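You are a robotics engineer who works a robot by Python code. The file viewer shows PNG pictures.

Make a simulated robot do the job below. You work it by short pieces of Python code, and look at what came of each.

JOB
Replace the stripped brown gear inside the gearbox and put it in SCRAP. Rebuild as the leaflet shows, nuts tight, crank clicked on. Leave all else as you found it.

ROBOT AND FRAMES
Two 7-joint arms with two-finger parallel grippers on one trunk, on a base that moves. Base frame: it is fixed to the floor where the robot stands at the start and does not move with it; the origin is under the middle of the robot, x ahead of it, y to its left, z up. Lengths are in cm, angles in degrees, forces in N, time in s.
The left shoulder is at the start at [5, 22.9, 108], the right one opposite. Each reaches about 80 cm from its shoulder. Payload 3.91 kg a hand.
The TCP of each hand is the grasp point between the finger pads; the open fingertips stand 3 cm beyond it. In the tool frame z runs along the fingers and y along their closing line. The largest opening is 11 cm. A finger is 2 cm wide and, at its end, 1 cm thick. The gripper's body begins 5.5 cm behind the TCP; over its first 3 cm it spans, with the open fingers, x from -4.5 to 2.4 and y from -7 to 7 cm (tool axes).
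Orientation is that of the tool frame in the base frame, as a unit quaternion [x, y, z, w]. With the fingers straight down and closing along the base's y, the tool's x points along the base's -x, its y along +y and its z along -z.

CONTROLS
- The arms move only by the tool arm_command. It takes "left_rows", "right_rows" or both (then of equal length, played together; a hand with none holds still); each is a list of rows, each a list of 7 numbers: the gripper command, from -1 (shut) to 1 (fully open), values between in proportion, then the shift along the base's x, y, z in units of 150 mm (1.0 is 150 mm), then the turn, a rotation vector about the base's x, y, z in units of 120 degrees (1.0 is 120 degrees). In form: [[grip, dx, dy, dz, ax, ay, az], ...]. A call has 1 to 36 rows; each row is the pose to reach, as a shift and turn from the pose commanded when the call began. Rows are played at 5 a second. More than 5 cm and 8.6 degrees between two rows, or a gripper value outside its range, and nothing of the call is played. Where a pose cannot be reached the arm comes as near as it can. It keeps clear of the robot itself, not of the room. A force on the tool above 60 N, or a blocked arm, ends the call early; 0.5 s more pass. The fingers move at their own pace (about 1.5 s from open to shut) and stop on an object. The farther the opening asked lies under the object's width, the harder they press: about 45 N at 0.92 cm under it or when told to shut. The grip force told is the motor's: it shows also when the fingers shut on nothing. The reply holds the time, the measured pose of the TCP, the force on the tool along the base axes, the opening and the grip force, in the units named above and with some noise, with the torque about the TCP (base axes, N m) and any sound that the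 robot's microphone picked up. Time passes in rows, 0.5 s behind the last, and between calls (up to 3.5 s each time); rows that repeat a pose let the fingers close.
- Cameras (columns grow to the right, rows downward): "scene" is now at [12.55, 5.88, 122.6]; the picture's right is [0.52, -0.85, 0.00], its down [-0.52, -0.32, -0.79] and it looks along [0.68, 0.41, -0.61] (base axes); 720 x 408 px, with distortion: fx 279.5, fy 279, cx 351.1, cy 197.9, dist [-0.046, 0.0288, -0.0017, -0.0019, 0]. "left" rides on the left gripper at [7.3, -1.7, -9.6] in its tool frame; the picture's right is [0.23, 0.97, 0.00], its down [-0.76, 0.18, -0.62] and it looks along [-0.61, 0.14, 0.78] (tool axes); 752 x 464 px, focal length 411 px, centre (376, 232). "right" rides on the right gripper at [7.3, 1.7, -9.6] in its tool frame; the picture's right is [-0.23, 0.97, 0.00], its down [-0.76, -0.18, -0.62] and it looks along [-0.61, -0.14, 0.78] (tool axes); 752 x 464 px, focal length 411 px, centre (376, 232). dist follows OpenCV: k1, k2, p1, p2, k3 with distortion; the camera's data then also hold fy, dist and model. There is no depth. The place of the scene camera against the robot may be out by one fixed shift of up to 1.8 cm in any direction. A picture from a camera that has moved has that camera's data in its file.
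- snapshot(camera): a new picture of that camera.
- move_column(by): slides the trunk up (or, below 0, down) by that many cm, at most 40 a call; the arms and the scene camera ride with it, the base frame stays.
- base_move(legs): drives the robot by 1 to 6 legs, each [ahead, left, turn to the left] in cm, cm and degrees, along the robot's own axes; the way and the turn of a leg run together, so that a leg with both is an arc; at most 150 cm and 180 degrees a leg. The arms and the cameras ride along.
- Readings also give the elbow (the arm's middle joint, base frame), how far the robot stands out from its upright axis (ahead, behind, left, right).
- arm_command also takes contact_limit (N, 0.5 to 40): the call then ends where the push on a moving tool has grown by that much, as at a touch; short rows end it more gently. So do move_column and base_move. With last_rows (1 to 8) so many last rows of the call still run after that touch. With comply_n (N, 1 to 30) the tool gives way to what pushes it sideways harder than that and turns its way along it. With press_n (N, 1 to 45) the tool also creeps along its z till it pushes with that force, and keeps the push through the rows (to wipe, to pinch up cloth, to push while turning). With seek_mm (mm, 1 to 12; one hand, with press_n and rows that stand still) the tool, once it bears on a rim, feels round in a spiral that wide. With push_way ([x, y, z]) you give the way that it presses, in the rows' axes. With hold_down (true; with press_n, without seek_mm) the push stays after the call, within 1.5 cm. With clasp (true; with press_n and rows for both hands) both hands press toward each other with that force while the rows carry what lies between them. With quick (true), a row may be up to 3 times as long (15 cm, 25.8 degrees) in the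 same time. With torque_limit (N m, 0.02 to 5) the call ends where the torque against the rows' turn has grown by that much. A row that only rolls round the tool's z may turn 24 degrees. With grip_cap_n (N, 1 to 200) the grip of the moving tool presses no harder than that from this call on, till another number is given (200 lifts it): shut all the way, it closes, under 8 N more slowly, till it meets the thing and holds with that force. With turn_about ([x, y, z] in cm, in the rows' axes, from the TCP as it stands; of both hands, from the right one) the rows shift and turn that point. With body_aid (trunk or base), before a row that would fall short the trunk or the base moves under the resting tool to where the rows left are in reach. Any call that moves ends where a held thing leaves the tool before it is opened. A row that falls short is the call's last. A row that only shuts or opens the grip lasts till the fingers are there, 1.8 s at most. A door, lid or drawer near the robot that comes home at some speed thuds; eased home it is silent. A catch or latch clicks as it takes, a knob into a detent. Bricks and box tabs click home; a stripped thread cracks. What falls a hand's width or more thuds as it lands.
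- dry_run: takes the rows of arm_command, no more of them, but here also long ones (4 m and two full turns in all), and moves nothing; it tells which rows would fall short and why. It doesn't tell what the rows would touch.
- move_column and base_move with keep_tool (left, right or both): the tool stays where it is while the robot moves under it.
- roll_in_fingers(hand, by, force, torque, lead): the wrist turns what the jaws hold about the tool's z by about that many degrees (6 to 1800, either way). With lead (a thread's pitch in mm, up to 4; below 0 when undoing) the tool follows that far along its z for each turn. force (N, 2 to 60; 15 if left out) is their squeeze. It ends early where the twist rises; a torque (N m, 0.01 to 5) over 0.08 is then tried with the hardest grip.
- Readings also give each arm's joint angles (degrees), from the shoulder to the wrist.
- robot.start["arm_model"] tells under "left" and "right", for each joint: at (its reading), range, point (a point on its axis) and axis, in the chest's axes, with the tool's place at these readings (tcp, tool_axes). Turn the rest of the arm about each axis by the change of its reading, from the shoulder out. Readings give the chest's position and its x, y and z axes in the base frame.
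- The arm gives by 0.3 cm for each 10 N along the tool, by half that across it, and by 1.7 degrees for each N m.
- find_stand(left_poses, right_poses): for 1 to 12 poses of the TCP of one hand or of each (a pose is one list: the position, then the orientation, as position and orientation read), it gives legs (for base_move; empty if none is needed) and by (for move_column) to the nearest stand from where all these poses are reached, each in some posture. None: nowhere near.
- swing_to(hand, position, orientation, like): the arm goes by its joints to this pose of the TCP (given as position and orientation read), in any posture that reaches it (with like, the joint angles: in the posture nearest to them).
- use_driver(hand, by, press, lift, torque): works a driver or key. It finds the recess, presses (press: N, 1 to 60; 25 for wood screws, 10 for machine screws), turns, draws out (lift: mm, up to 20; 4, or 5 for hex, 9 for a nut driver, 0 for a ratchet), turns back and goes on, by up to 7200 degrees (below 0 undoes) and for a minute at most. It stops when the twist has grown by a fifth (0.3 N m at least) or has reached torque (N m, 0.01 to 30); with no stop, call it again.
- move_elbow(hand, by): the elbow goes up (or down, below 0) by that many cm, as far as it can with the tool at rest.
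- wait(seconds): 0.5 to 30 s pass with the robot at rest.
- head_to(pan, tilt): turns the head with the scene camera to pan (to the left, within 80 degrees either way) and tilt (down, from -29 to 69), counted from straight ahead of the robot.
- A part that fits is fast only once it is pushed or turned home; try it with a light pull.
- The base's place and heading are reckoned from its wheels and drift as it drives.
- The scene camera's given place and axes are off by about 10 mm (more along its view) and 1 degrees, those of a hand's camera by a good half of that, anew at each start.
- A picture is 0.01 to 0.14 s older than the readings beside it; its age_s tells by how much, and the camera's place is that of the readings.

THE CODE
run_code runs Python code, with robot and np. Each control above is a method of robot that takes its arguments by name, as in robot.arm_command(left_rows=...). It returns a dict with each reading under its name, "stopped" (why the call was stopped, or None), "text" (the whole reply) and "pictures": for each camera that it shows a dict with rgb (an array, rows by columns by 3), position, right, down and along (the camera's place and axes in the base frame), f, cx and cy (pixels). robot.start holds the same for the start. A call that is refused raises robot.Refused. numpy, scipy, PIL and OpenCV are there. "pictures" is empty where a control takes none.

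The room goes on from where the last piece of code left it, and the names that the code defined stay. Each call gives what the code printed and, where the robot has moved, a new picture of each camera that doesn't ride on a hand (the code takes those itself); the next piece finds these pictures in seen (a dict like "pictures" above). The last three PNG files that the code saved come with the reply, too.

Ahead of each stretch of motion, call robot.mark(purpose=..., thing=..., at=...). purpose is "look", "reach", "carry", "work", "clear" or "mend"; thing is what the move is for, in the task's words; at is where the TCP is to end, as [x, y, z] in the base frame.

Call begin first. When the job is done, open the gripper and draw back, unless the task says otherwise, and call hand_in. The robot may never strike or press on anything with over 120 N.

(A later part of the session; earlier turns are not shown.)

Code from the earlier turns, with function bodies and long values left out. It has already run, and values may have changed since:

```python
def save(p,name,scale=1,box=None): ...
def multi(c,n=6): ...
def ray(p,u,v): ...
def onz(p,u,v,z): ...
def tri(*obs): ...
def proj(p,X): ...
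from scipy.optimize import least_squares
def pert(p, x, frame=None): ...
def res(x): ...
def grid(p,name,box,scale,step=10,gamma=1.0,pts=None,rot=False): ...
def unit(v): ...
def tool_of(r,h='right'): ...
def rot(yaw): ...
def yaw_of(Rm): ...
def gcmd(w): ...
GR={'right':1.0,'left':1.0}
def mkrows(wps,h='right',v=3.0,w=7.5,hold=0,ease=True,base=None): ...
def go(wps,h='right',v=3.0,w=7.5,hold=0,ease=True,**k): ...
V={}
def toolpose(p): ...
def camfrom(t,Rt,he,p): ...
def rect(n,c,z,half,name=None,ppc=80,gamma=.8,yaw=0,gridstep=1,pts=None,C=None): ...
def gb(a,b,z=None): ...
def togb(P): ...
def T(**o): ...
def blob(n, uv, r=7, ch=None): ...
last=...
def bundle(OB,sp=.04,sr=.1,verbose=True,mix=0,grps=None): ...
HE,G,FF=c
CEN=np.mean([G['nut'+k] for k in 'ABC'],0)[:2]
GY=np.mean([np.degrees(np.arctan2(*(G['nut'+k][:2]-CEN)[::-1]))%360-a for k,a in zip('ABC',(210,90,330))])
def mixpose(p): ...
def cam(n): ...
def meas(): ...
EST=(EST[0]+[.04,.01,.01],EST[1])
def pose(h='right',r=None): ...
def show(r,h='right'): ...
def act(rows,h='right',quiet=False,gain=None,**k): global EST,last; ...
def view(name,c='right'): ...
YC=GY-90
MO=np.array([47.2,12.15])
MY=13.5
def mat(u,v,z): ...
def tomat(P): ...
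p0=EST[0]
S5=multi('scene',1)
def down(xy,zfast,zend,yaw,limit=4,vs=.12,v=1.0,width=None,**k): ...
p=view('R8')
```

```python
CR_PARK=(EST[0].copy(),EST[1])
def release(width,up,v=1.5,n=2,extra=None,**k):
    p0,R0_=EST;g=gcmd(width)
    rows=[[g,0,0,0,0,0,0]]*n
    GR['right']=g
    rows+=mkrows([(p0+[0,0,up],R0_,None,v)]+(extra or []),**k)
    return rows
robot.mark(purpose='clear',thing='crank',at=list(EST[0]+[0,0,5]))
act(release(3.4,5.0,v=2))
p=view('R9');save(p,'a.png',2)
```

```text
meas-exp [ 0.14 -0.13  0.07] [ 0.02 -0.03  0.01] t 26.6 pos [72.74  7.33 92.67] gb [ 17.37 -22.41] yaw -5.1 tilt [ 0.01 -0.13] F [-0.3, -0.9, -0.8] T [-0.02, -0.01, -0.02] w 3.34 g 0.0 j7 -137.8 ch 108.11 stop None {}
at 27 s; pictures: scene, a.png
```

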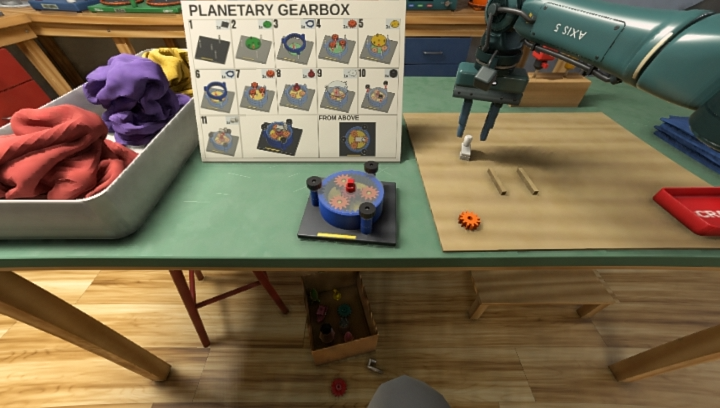

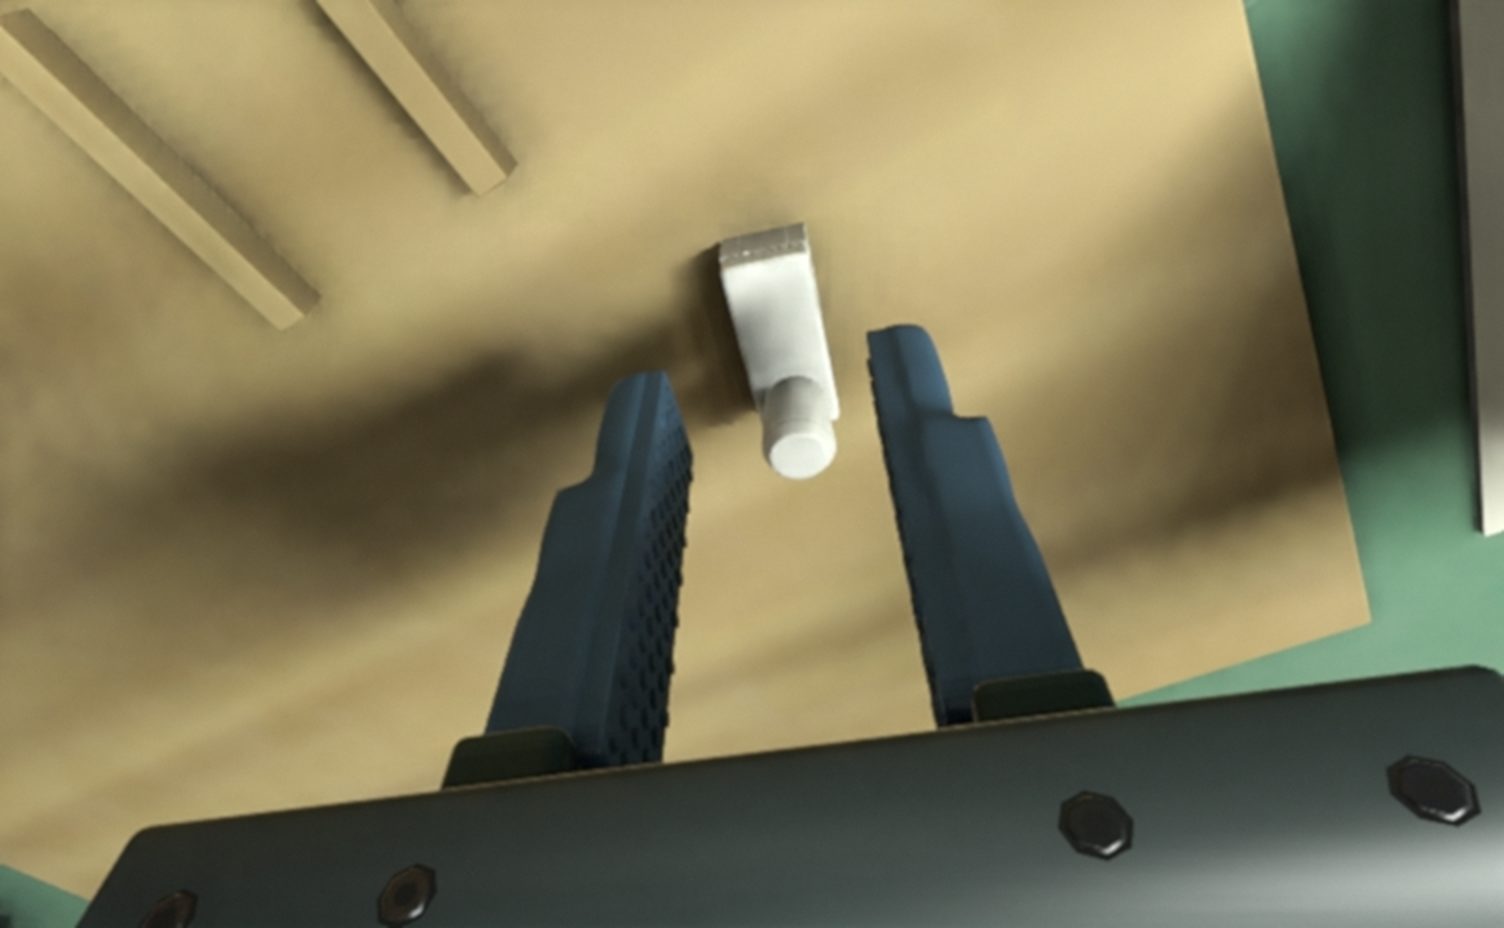

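```python
ST={k:gb(6.0*np.cos(np.radians(a)),6.0*np.sin(np.radians(a))) for k,a in zip('ABC',(210,90,330))}
print(ST)
robot.mark(purpose='reach',thing='far nut',at=[*ST['C'],92.3])
go([([68,12,96],-25,3.8),([60,23,96.5],-75),([*ST['C'],95],-83,3.8,2)],v=3.5,hold=1)
p=view('N1');save(p,'a.png',2)
rect('N1',ST['C'],90.5,4,'b.png',ppc=120,yaw=GY)
```

```text
{'A': array([48.080345  , 24.00246998]), 'B': array([52.19960078, 33.54352505]), 'C': array([58.40276896, 25.20561736])}
meas-exp [-0.02 -0.09  0.04] [-0.15 -0.04 -0.06] t 29.7 pos [58.39 25.15 95.02] gb [ 5.17 -3.05] yaw -83.0 tilt [ 0.02 -0.09] F [1.0, 0.2, -0.4] T [0.02, 0.0, -0.02] w 3.88 g 0.2 j7 -24.2 ch 108.11 stop None {}
at 30 s; pictures: scene, a.png, b.png
```

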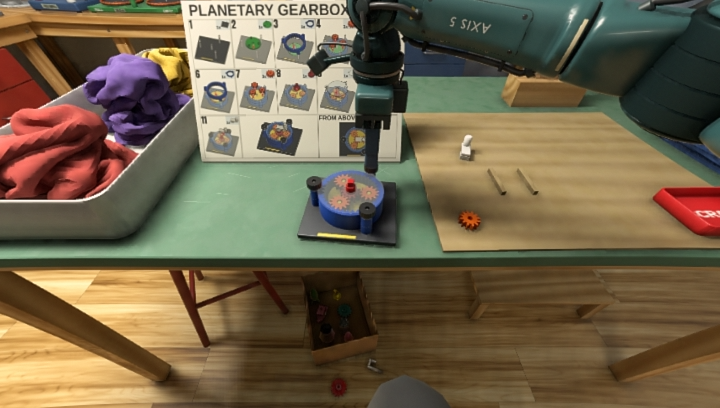

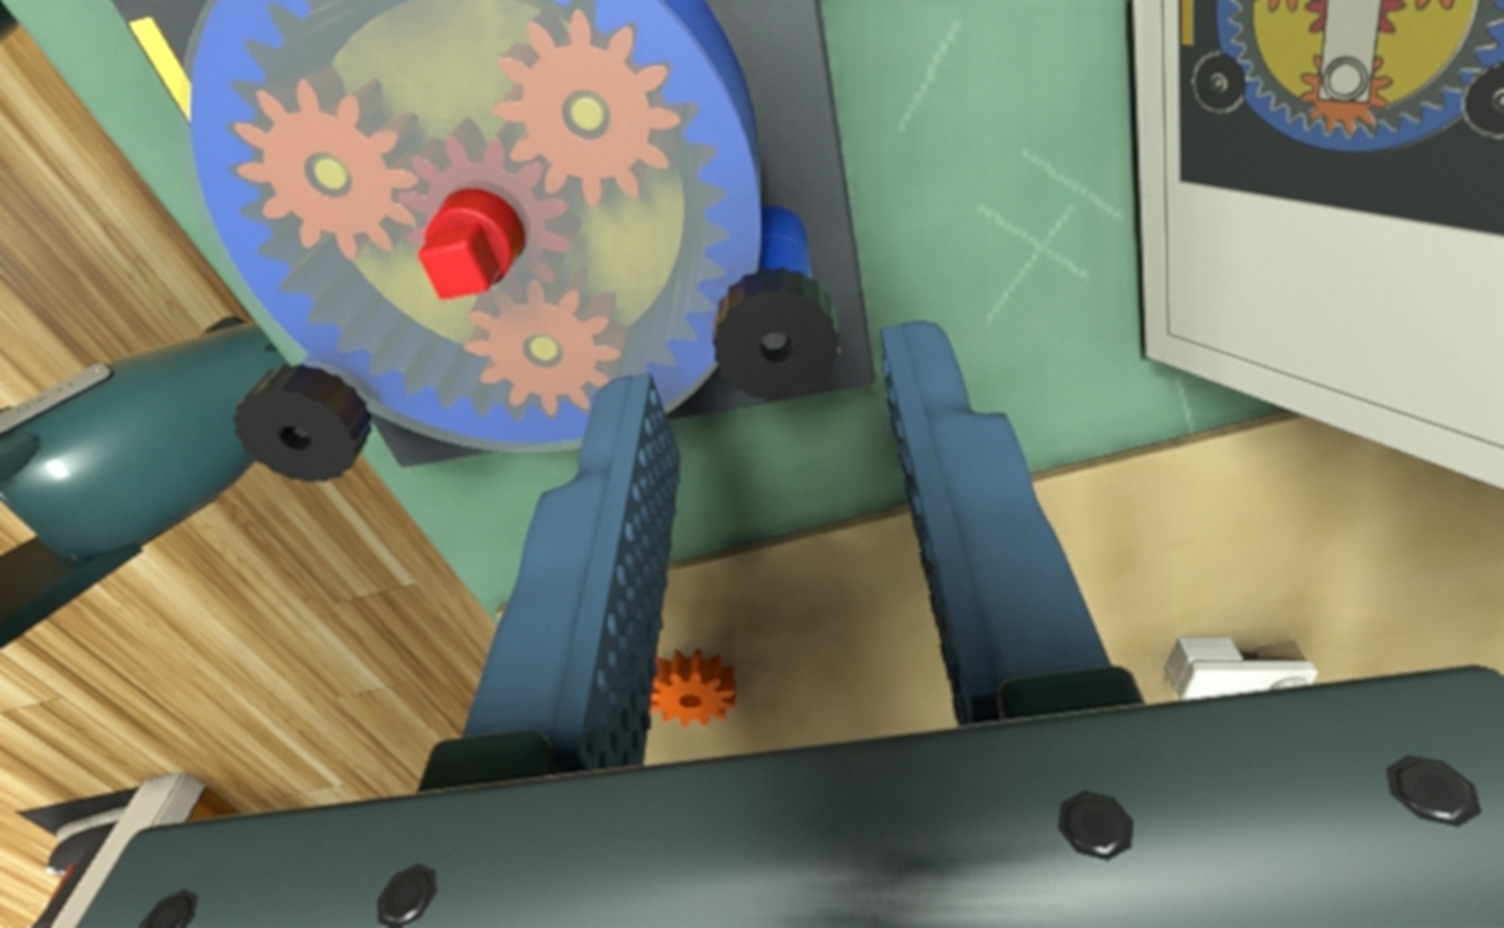

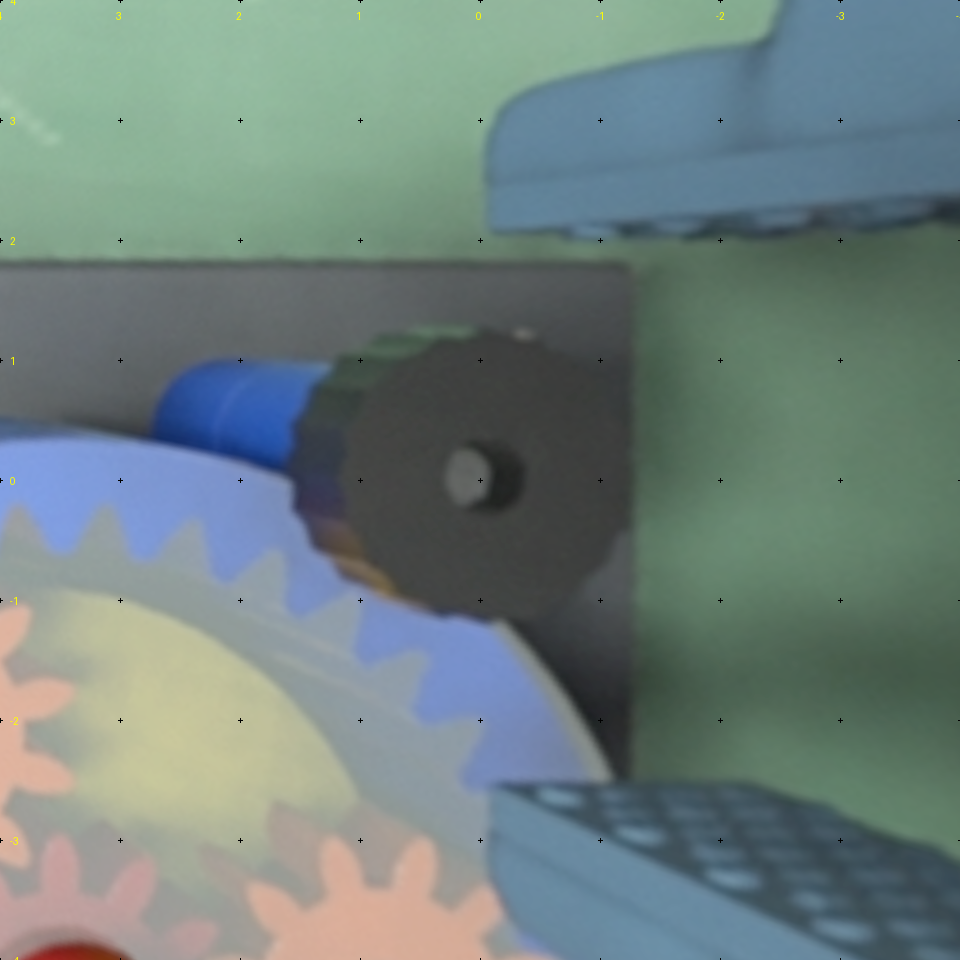

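```python
def sync(r,quiet=False):
    global last,EST
    last=r;EST=meas();GR['right']=gcmd(r['right_width'])
    if not quiet: show(r)
go([([*(ST['C']+[.03,-.02]),92.5],-83,3.3)],v=1,contact_limit=5)
view('N2')
robot.mark(purpose='work',thing='far nut',at=[*ST['C'],93.2])
r=robot.roll_in_fingers(hand='right',by=-360,force=20,torque=1.0,lead=-1.0)
sync(r);print(r['text'][-500:])
p=view('N3')
grid(V['N2'],'a.png',(280,110,500,290),5,gamma=.7);save(p,'b.png',2)
```

```text
meas-exp [ 0.01 -0.03  0.08] [-0.1  -0.06  0.04] t 31.8 pos [58.43 25.18 92.52] gb [ 5.22 -3.03] yaw -83.0 tilt [ 0.02 -0.03] F [-0.8, 0.0, -0.1] T [0.02, 0.03, -0.01] w 3.34 g 0.0 j7 -24.1 ch 108.11 stop None {}
t 65.5 pos [58.44 25.11 92.67] gb [ 5.22 -3.1 ] yaw -83.1 tilt [-0.31  0.26] F [-0.3, 0.7, 0.3] T [0.02, -0.01, 0.02] w 3.79 g 0.1 j7 -24.0 ch 108.11 stop None {'right_mean force': [-0.3, 0.04, 0.27], 'fingers rolled': -360.0, 'strokes': 4}
n force: [-0.3, 0.04, 0.27]
right_torque: [0.02, -0.01, 0.02]
right_width: 3.79
right_grasp_force: 0.1
right_joint angles: [92.7, 11.3, -87.4, 71.1, -88.2, 93.6, -24.0]
right_elbow: [47.9, -2.93, 109.83]
trunk travel left (down, up): [-30.0, 20.3]
robot x, y, heading: [7.04, 15.05, 13.0]
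stands out: [58.3, 29.5, 56.2, 33.3]
chest position: [6.71, 15.31, 108.11]
chest axes: [[0.974, 0.2264, 0.0], [-0.2264, 0.974, 0.0], [0.0, 0.0, 1.0]]
head pan, tilt: [0.0, 44.0]
fingers rolled: -360.0
strokes: 4
at 66 s; pictures: scene, a.png, b.png
```

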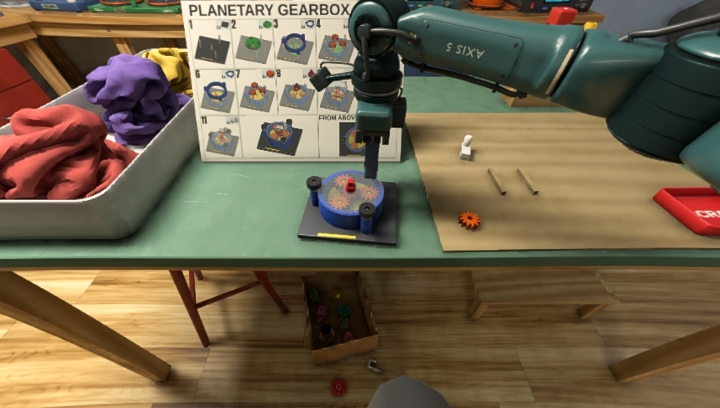

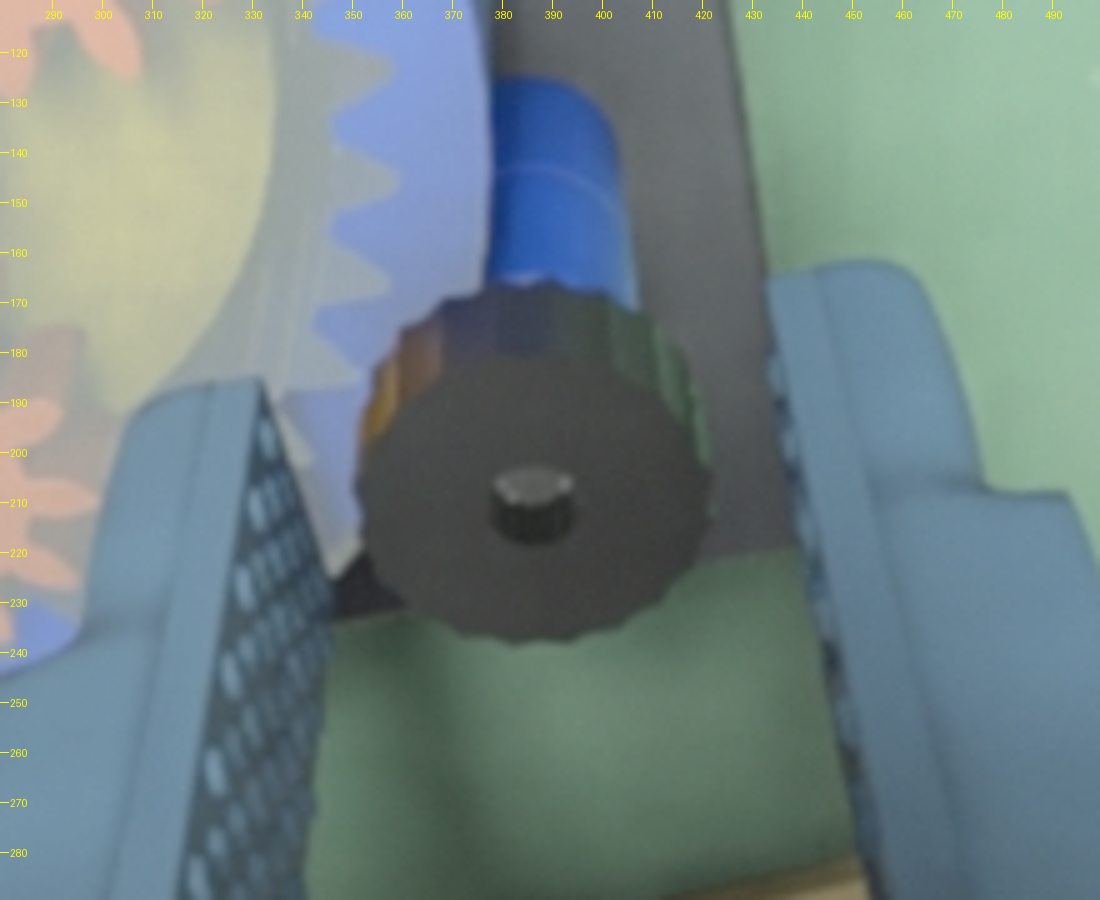

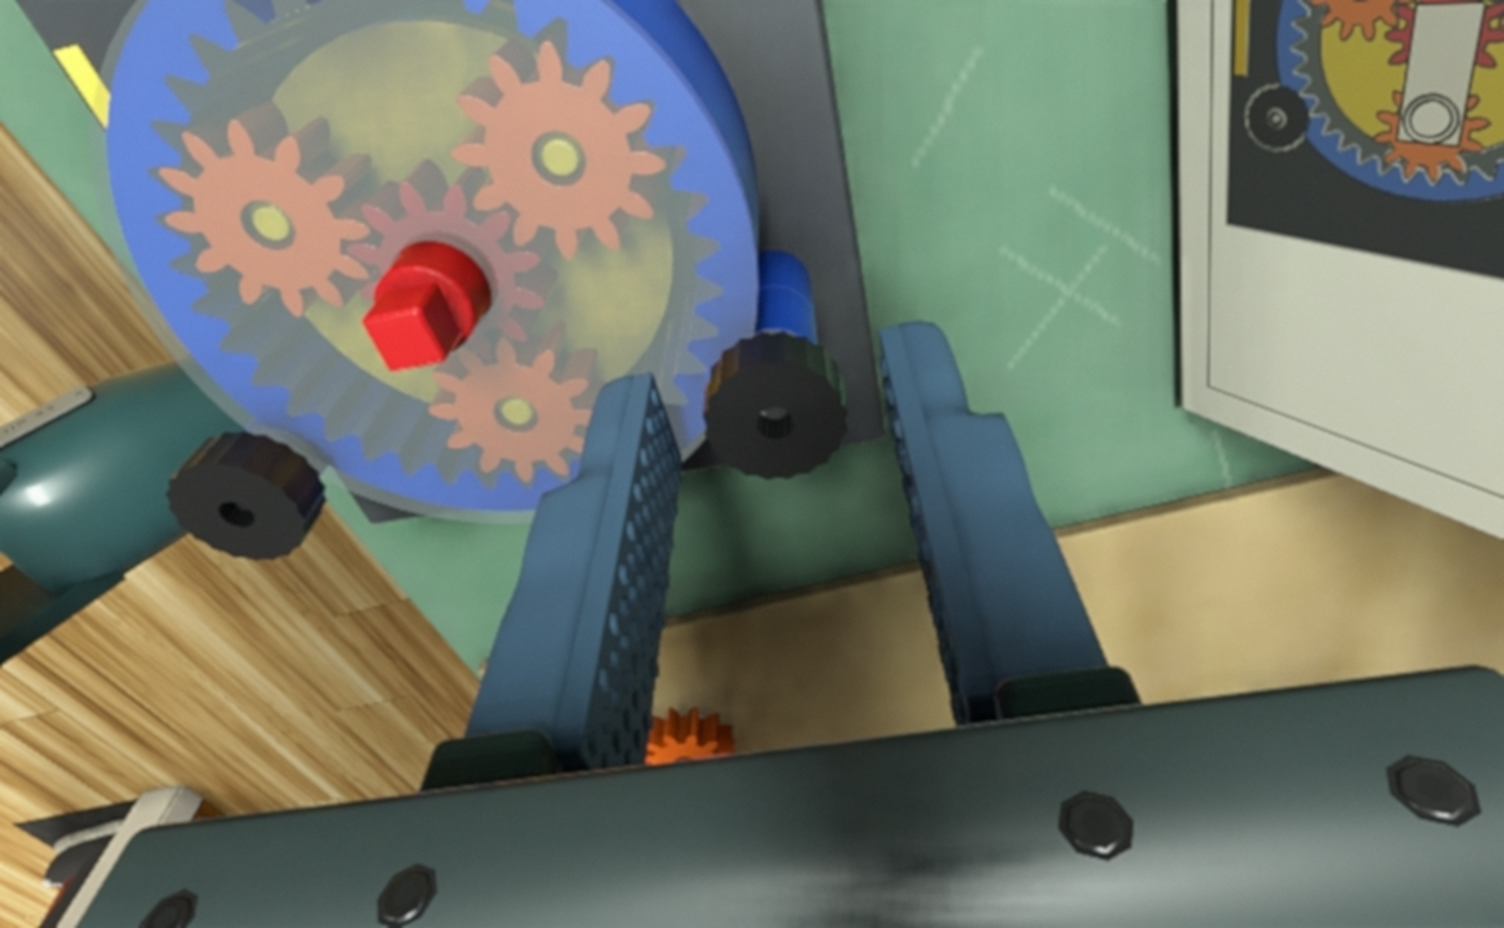

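```python
from scipy import ndimage as ni
def circ(c,r,z,n=72,a0=0,a1=360):
    a=np.radians(np.linspace(a0,a1,n,endpoint=False));d=np.stack([np.cos(a),np.sin(a),0*a],1)
    return np.array([c[0],c[1],z])+r*d,d
def edges(C,P,N,rng=3.0,minmag=6,sign=None):
    """edge search along the projected normals. returns uv found, unit normals, strength"""
    img=C['rgb'].astype(np.float32)
    uv=proj(C,P);Tn=np.stack([-N[:,1],N[:,0],0*N[:,0]],1);tv=proj(C,P+.01*Tn)-uv
    n=np.stack([tv[:,1],-tv[:,0]],1);n/=np.linalg.norm(n,axis=1)[:,None]+1e-12
    n*=np.sign(((proj(C,P+.01*N)-uv)*n).sum(1))[:,None]
    s=np.arange(-rng-1,rng+1.01,.25)
    XY=uv[:,None]+s[None,:,None]*n[:,None]
    pr=np.stack([ni.map_coordinates(img[...,k],[XY[...,1],XY[...,0]],order=1,mode='nearest') for k in range(3)],-1)
    g=ni.gaussian_filter1d(pr,3,axis=1,order=1)*4
    m=np.linalg.norm(g,axis=2) if sign is None else g@unit(sign)
    m[:,:4]=0;m[:,-4:]=0;i=m.argmax(1);k=np.arange(len(i));i=np.clip(i,1,len(s)-2)
    a,b,c_=m[k,i-1],m[k,i],m[k,i+1];off=s[i]+.25*.5*(a-c_)/np.minimum(a-2*b+c_,-1e-9)
    ok=(b>minmag)&(i>4)&(i<len(s)-5)&(uv[:,0]>3)&(uv[:,0]<748)&(uv[:,1]>3)&(uv[:,1]<460)
    return uv+off[:,None]*n,n,ok
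def fit(ns,model,x0,rngs=(4,2.5,1.5),sign=None,minmag=5,prior=None,name=None,box=None,scale=5,gamma=.8):
    Cs=[cam(n) if not isinstance(n,dict) else n for n in (ns if isinstance(ns,list) else [ns])];x=np.array(x0,float)
    for rng in rngs:
        P,N=model(x);E=[edges(C,P,N,rng,minmag,sign) for C in Cs]
        def res(y):
            P,_=model(y);o=[(((proj(C,P)-e)*n).sum(1))[ok] for C,(e,n,ok) in zip(Cs,E)]
            if prior is not None: o.append((y-np.array(x0))/np.array(prior)*.5)
            return np.concatenate(o)
        s=least_squares(res,x,loss='cauchy',f_scale=.5);x=s.x
    if name:
        P,_=model(x);uv=proj(Cs[0],P)
        if box is None: box=(max(0,int(uv[:,0].min()-15)),max(0,int(uv[:,1].min()-15)),min(752,int(uv[:,0].max()+15)),min(464,int(uv[:,1].max()+15)))
        grid(Cs[0],name,box,max(2,min(12,1100//max(box[2]-box[0],box[3]-box[1]))),pts=uv,gamma=gamma)
    return x,(len(s.fun),round(float(np.median(np.abs(s.fun))),2))
def poly(c,z,yaw,rp,sub=1):
    """closed outline from polar pairs (r,deg); returns mid points and outward normals"""
    a=np.radians(np.array([q[1] for q in rp])+yaw);r=np.array([q[0] for q in rp]);Q=np.stack([r*np.cos(a),r*np.sin(a)],1);Q2=np.roll(Q,-1,0)
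    P=[];N=[]
    for t in (np.arange(sub)+1)/(sub+1):
        d=Q2-Q;n=np.stack([d[:,1],-d[:,0]],1);n/=np.linalg.norm(n,axis=1)[:,None]
        P.append(Q+t*d);N.append(n)
    P=np.concatenate(P);N=np.concatenate(N)
    return np.c_[P+np.array(c[:2]),np.full(len(P),z)],np.c_[N,np.zeros(len(N))]
def ringm(c,z,yaw,r0=4.33,r1=4.76,w0=1.0,w1=4.3):
    rp=[]
    for k in range(36): rp+=[(r1,10*k-w1),(r0,10*k-w0),(r0,10*k+w0),(r1,10*k+w1)]
    P,N=poly(c,z,yaw,rp,2);m=np.tile(np.arange(144)%2==0,2)
    return P[m],N[m]
BL=[-.3,-.1,1]
x,q=fit(['R3','R2','R1','R4','N1'],lambda x:ringm(x[:2],x[2],x[3],w0=x[4],w1=x[5]),[*CEN,88.85,GY,1,4.3],sign=BL,minmag=3,name='a.png');print(x.round(3),q)
for n in ('R1','R2','R3','R4','R5','N1','N2','N3'):
    y,q=fit(n,lambda y:ringm(y[:2],y[2],y[3],w0=x[4],w1=x[5]),x[:4],sign=BL,minmag=3);print(n,(y-x[:4]).round(3),q)
grid(V['N3'],'b.png',(280,110,500,290),5,gamma=.7)
```

```text
[52.931 27.564 88.857  6.646  1.304  3.991] (553, 0.28)
R1 [0.002 0.024 0.01  0.027] (118, 0.09)
R2 [-0.005  0.021 -0.02   0.053] (119, 0.08)
R3 [ 0.005  0.003  0.028 -0.042] (126, 0.11)
R4 [-0.082 -0.002 -0.007  0.012] (92, 0.12)
R5 [-0.023 -0.033  0.024  0.275] (95, 0.11)
N1 [-0.002 -0.025 -0.031 -0.019] (110, 0.08)
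N2 [-0.049  0.004 -0.017 -0.04 ] (112, 0.11)
N3 [-0.021 -0.054  0.074  0.047] (111, 0.06)
at 66 s; pictures: a.png, b.png
```

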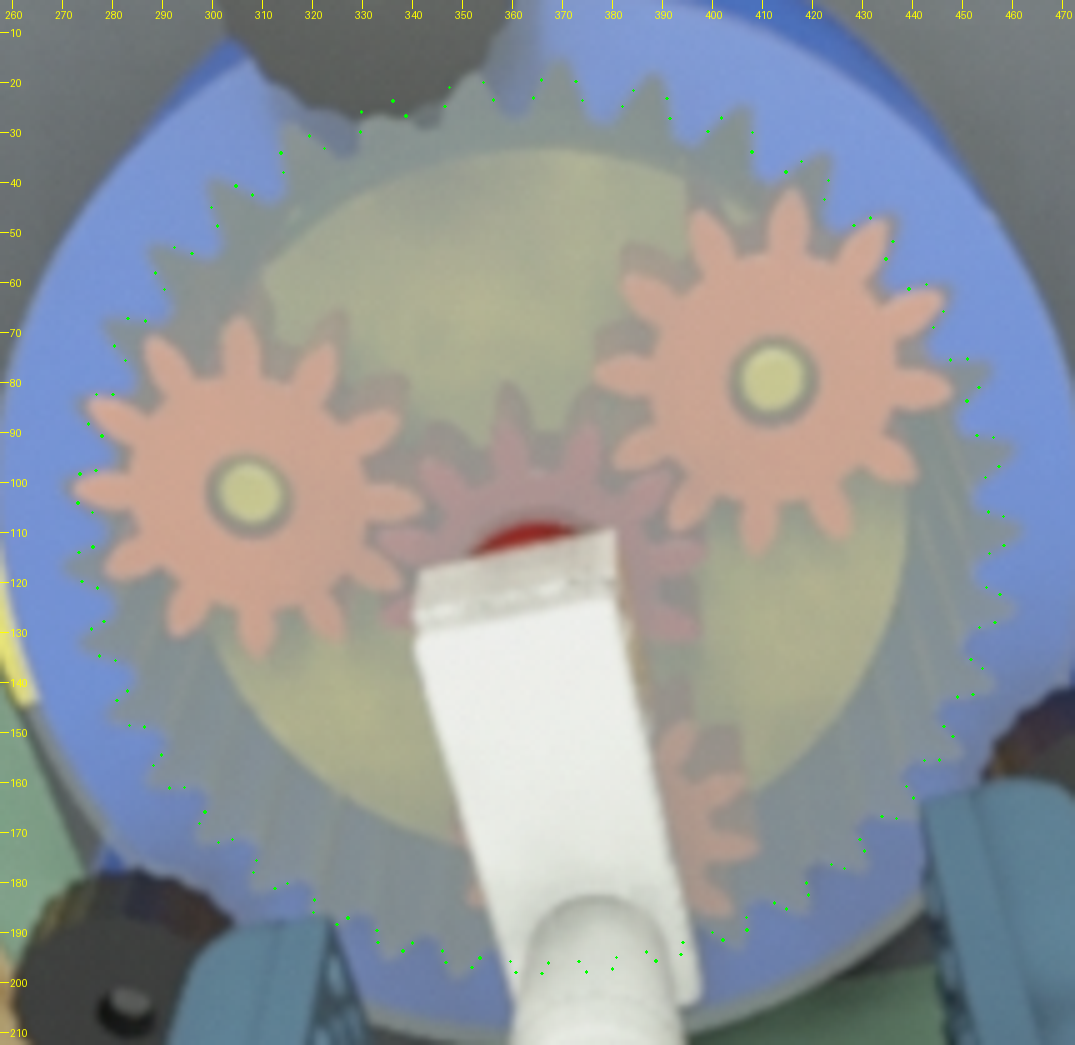

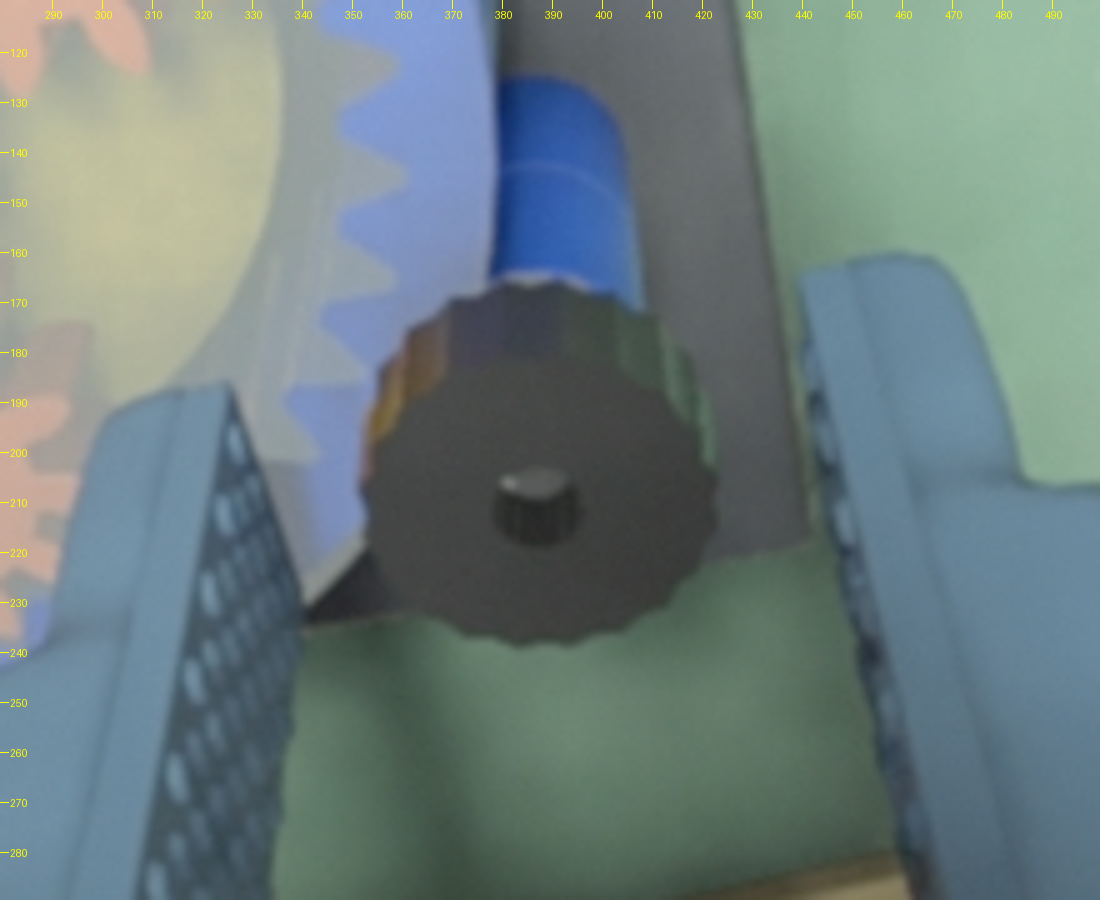

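```python
RW=(x[4],x[5]);RING=x[:4].copy()
r=robot.roll_in_fingers(hand='right',by=-1800,force=15,torque=1.0,lead=-1.0)
sync(r);print(r['text'][-300:])
p=view('N4');save(p,'a.png',2)
```

```text
t 127.3 pos [58.41 25.18 92.82] gb [ 5.2  -3.02] yaw 37.8 tilt [-0.22  0.1 ] F [-0.2, 0.7, 0.2] T [-0.01, -0.01, -0.01] w 3.83 g 0.0 j7 -144.8 ch 108.11 stop None {'right_mean force': [-0.07, 0.06, -0.1], 'fingers rolled': -840.0, 'strokes': 6}
92]
trunk travel left (down, up): [-30.0, 20.3]
robot x, y, heading: [7.04, 15.05, 13.0]
stands out: [57.3, 29.5, 56.2, 33.3]
chest position: [6.71, 15.31, 108.11]
chest axes: [[0.974, 0.2264, 0.0], [-0.2264, 0.974, 0.0], [0.0, 0.0, 1.0]]
head pan, tilt: [0.0, 44.0]
fingers rolled: -840.0
strokes: 6
at 127 s; pictures: scene, a.png
```

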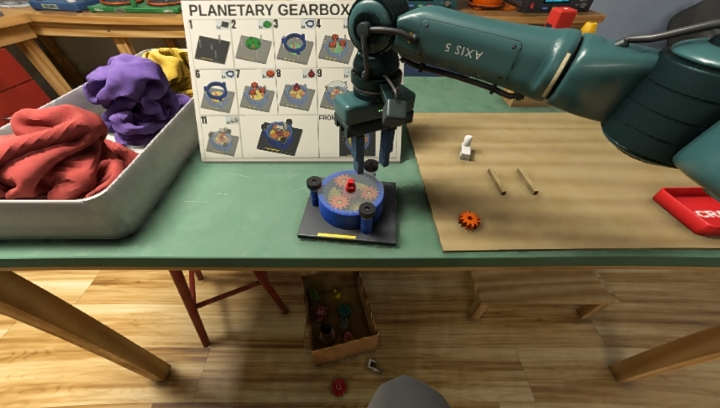

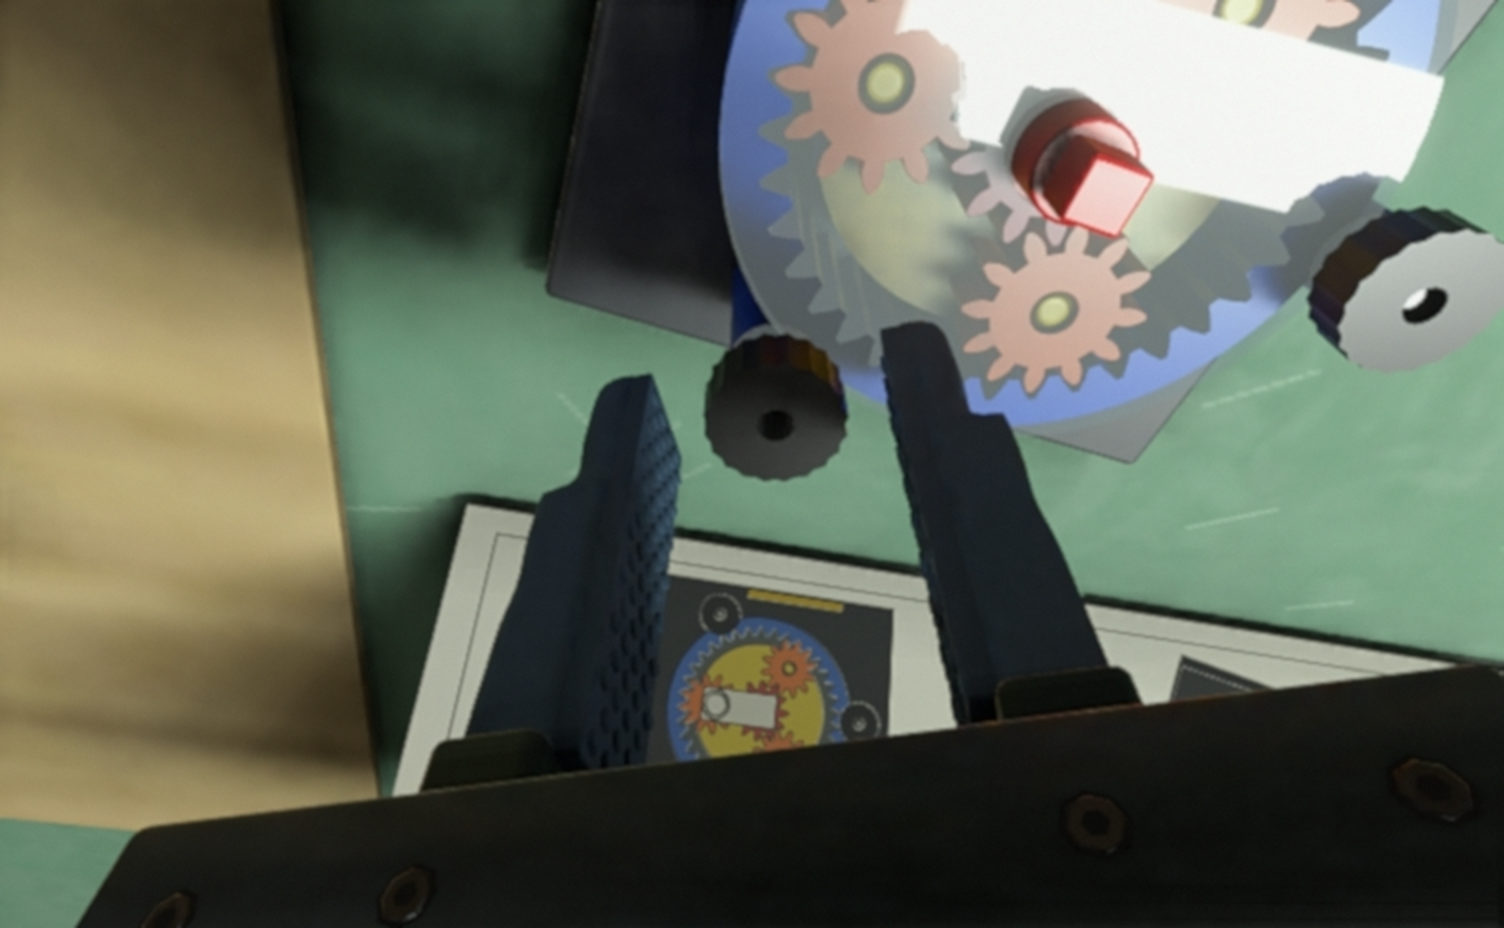

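```python
def ringloc(n,z=None):
    x0=RING.copy()
    if z is not None: x0[2]=z
    y,q=fit(n,lambda y:ringm(y[:2],y[2],y[3],w0=RW[0],w1=RW[1]),x0,sign=BL,minmag=3);return y-x0,q
print(ringloc('N4'))
r=robot.roll_in_fingers(hand='right',by=-1800,force=15,torque=1.0,lead=-1.0)
sync(r);print(r['text'][-300:])
p=view('N5');save(p,'a.png',2);print(ringloc('N5'))
```

```text
(array([-0.04200159, -0.0212548 ,  0.04579954,  0.08128892]), (52, 0.09))
t 156.3 pos [58.49 25.26 93.42] gb [ 5.29 -2.96] yaw 37.9 tilt [-0.15  0.05] F [0.1, -0.3, -0.4] T [0.02, 0.02, 0.01] w 2.42 g 13.1 j7 -145.2 ch 108.11 stop it has come off its thread and is still held {'fingers rolled': -360.0, 'strokes': 3}
x, y, heading: [7.04, 15.05, 13.0]
stands out: [57.3, 29.5, 56.2, 33.2]
chest position: [6.71, 15.31, 108.11]
chest axes: [[0.974, 0.2264, 0.0], [-0.2264, 0.974, 0.0], [0.0, 0.0, 1.0]]
head pan, tilt: [0.0, 44.0]
fingers rolled: -360.0
strokes: 3
stopped: it has come off its thread and is still held
(array([ 0.00658486,  0.04062172,  0.09136118, -0.00062431]), (63, 0.11))
at 156 s; pictures: scene, a.png
```

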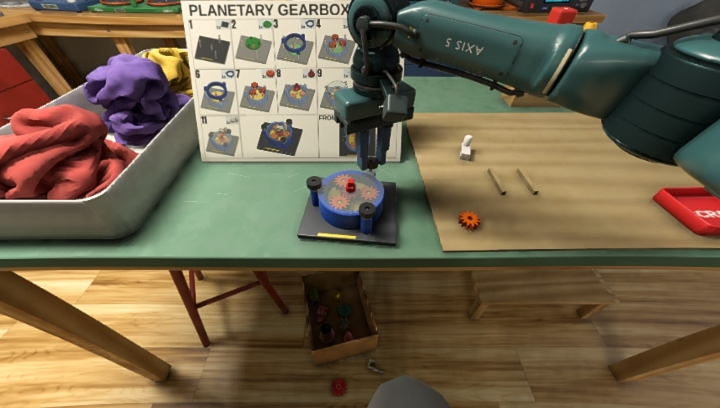

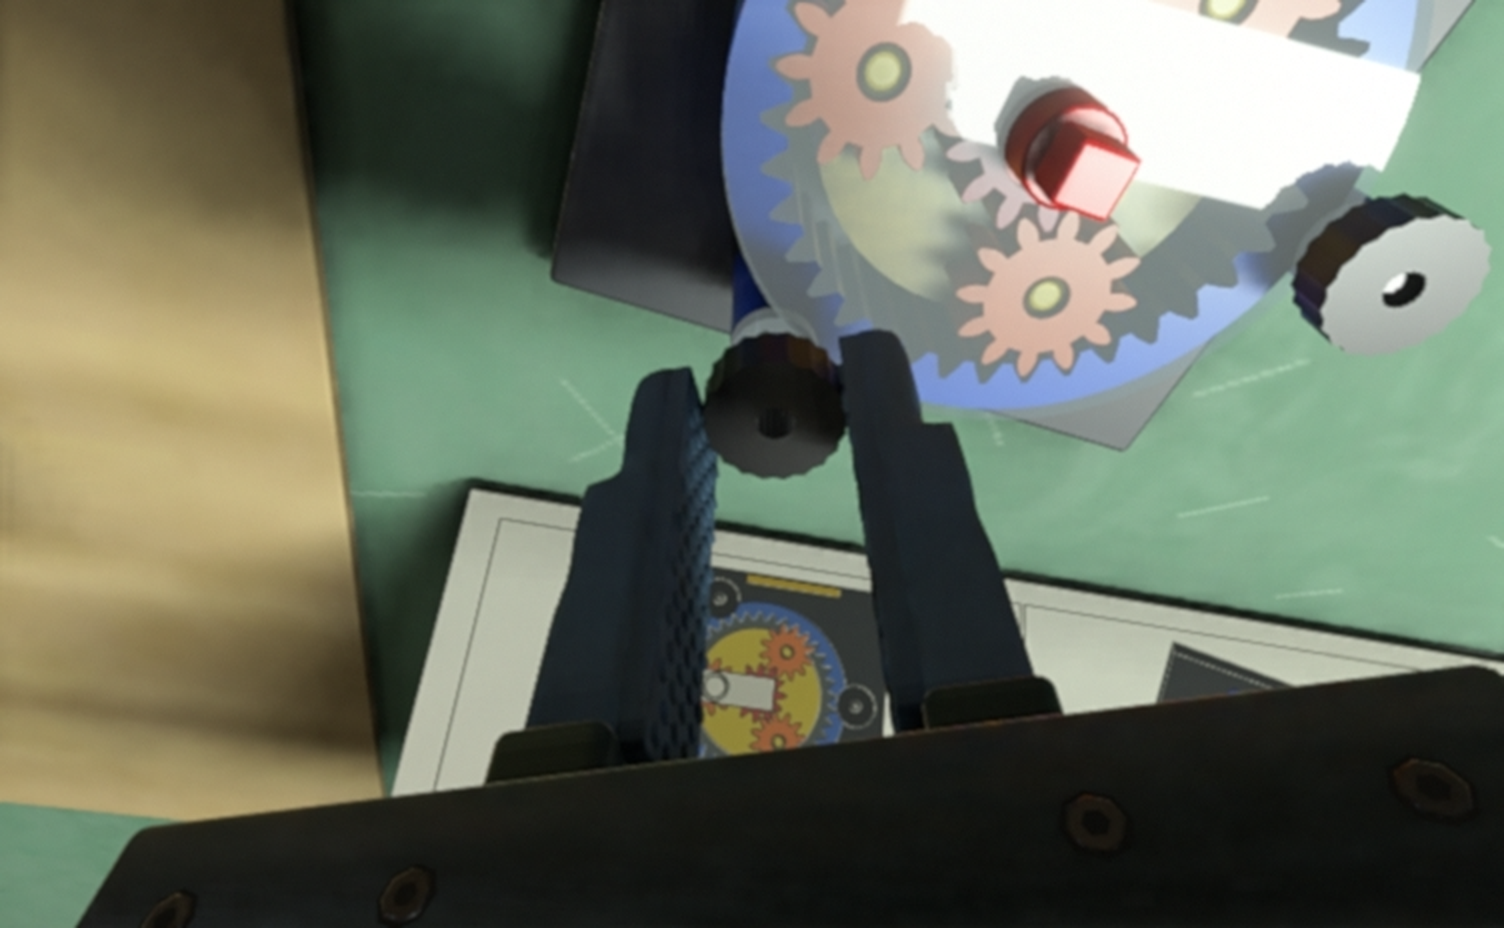

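```python
NP={'C':mat(2.8,-19.5,0)[:2],'A':mat(2.8,-15.5,0)[:2],'B':mat(2.8,-11.5,0)[:2]}
YM=MY-90
robot.mark(purpose='carry',thing='far nut',at=[*NP['C'],87.7])
GR['right']=gcmd(2.42-.4)
p0=EST[0];y0=yaw_of(EST[1].as_matrix())
go([(p0+[0,0,1.5],y0,None,1.2),(p0+[-.5,-4,3],y0-20),([*(NP['C']+[0,4]),93],YM+10),([*NP['C'],89],YM,None,2)],v=3.5,w=8.3)
r=down(NP['C'],88.1,87.4,YM,limit=3)
p=view('N6');save(p,'a.png',2)
```

```text
meas-exp [ 0.09 -0.25  0.07] [ 0.21  0.27 -0.09] t 160.5 pos [54.53 -6.3  89.04] gb [ -2.3  -33.85] yaw -76.6 tilt [-0.16  0.13] F [0.2, -0.2, -0.8] T [0.01, -0.04, 0.0] w 2.4 g 17.7 j7 -47.3 ch 108.11 stop None {}
meas-exp [-0.07  0.05  0.64] [-0.19 -0.45 -0.01] t 161.9 pos [54.4  -6.1  88.04] gb [ -2.4  -33.64] yaw -76.5 tilt [ 0.45 -0.19] F [0.4, 0.3, 0.0] T [-0.01, 0.02, -0.04] w 2.4 g 17.5 j7 -46.4 ch 108.42 stop stopped in row 4 (right hand): the force on the tool changed by as much as was asked; the commanded pose now lies on the row's line, as far along as the tool got {'stopped in row 4 (right hand)': "the force on the tool changed by as much as was asked; the commanded pose now lies on the row's line, as far along as the tool got"}
at 162 s; pictures: scene, a.png
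```

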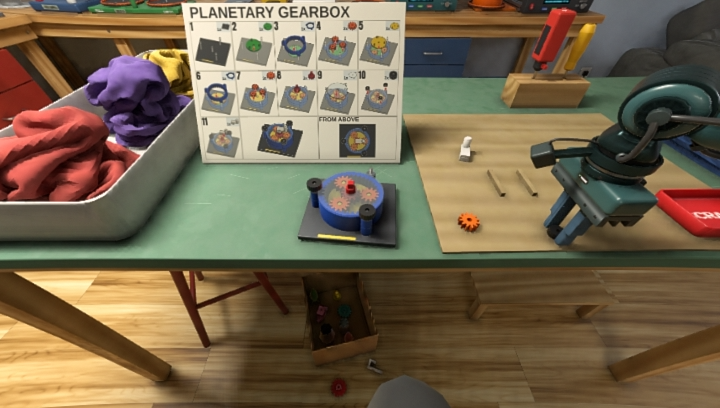

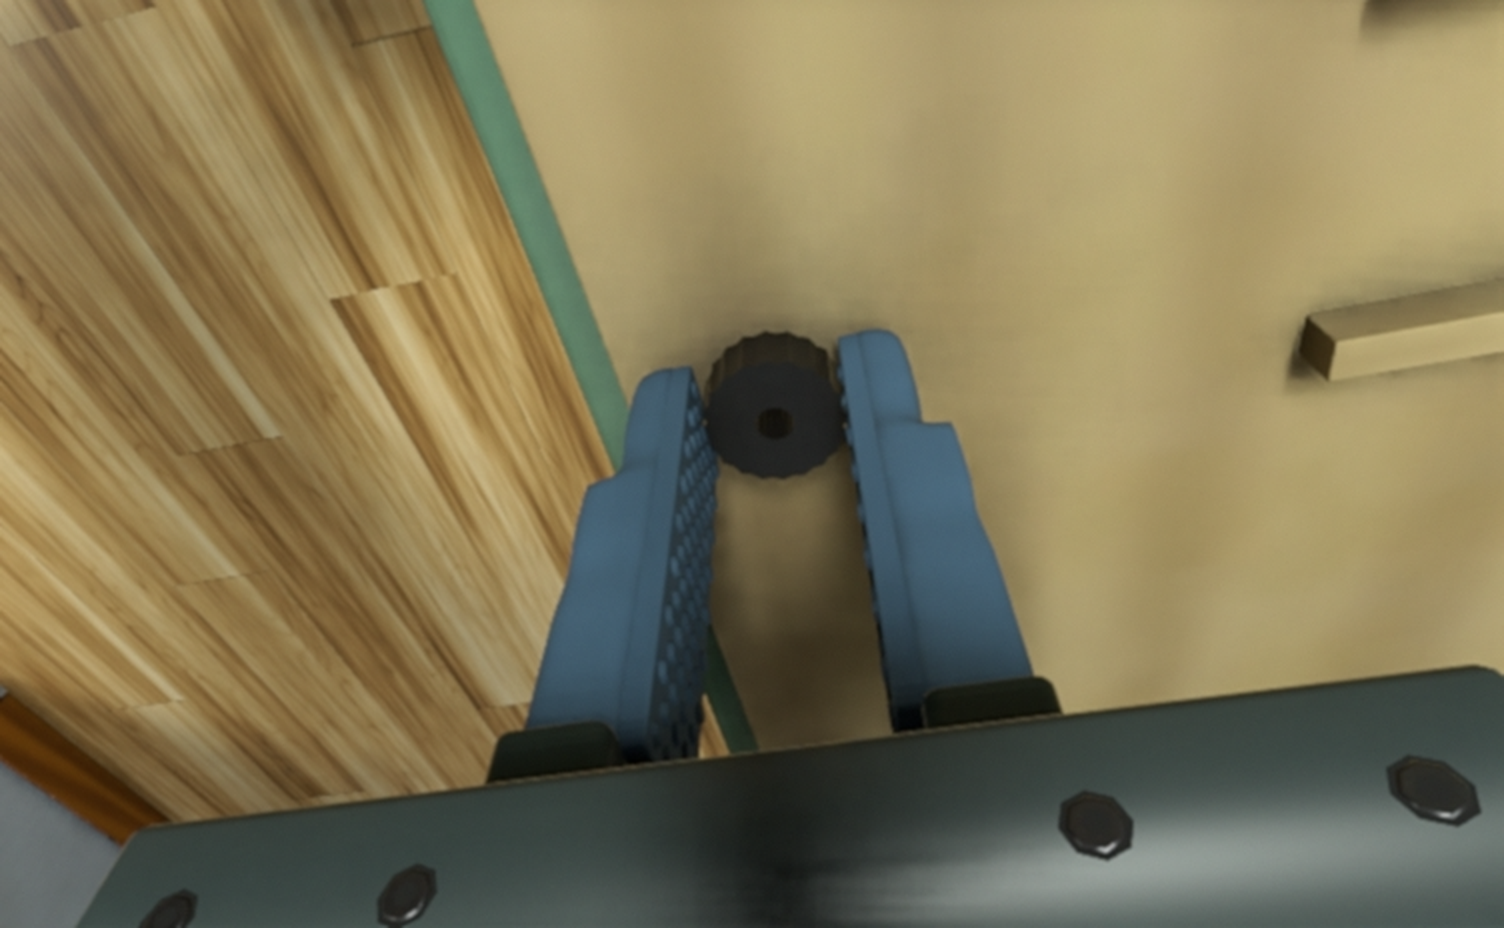

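```python
def toolcam(n): return camfrom(np.zeros(3),np.eye(3),HE,V[n])
Ct=toolcam('N6')
print(proj(Ct,[[0,0,z] for z in (1.8,2.0,2.2)]).round(1))
print([ (z,proj(Ct,[[1.2*np.cos(.23),1.2*np.sin(.23),z]]).round(1)) for z in (2,2.8,3.0,3.2,3.4)])
print('rail2 near bottom',T(R1=(14.5,259.3),R2=(268.5,373.5),N6=(653.5,157.5)))
print(onz(cam('N6'),653.5,157.5,84.65),onz(cam('N6'),653.5,157.5,84.95),tomat(onz(cam('N6'),653.5,157.5,84.65)))
grid(V['N6'],'a.png',(310,140,470,260),7,gamma=.6);grid(V['N6'],'b.png',(630,130,752,210),8,gamma=.9)
print(last['text'])
```

```text
[[387.7 214.7]
 [387.6 211.2]
 [387.5 207.9]]
[(2, array([[388.6, 180.9]])), (2.8, array([[388.1, 168.6]])), (3.0, array([[388. , 165.7]])), (3.2, array([[387.9, 162.9]])), (3.4, array([[387.8, 160.1]]))]
rail2 near bottom (array([63.65, -4.69, 84.62]), array([  6.95, -33.3 ,  84.62]), [0.04, 0.03, 0.06])
[63.69474844 -4.68174593 84.65      ] [63.46481877 -4.52466363 84.95      ] [ 12.11 -20.22]
time_s: 161.9
left_position: [27.84, 70.58, 109.06]
left_orientation: [-0.115, 0.993, 0.001, 0.0]
left_wrist_force: [0.0, -0.7, -0.2]
left_torque: [0.03, 0.02, 0.01]
left_width: 10.98
left_grasp_force: 0.1
left_joint angles: [14.3, 119.2, -3.9, 98.2, 119.9, -96.8, 5.4]
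left_elbow: [-1.29, 64.62, 123.39]
right_position: [54.31, -6.05, 88.02]
right_orientation: [0.619, 0.786, 0.002, 0.004]
right_wrist_force: [0.4, 0.3, 0.0]
right_torque: [-0.01, 0.02, -0.04]
right_width: 2.4
right_grasp_force: 17.5
right_joint angles: [83.6, 68.0, -85.0, 112.2, -93.0, 89.9, -46.4]
right_elbow: [36.21, -30.25, 107.02]
right joints allow a turn about the tool's z of: [220.0, -120.0]
trunk travel left (down, up): [-30.4, 19.9]
robot x, y, heading: [7.04, 15.05, 13.0]
stands out: [47.0, 29.5, 56.3, 57.3]
chest position: [6.86, 15.26, 108.42]
chest axes: [[0.974, 0.2264, 0.0001], [-0.2264, 0.974, 0.0], [-0.0001, 0.0, 1.0]]
head pan, tilt: [0.0, 44.0]
stopped in row 4 (right hand): the force on the tool changed by as much as was asked; the commanded pose now lies on the row's line, as far along as the tool got
at 162 s; pictures: a.png, b.png
```

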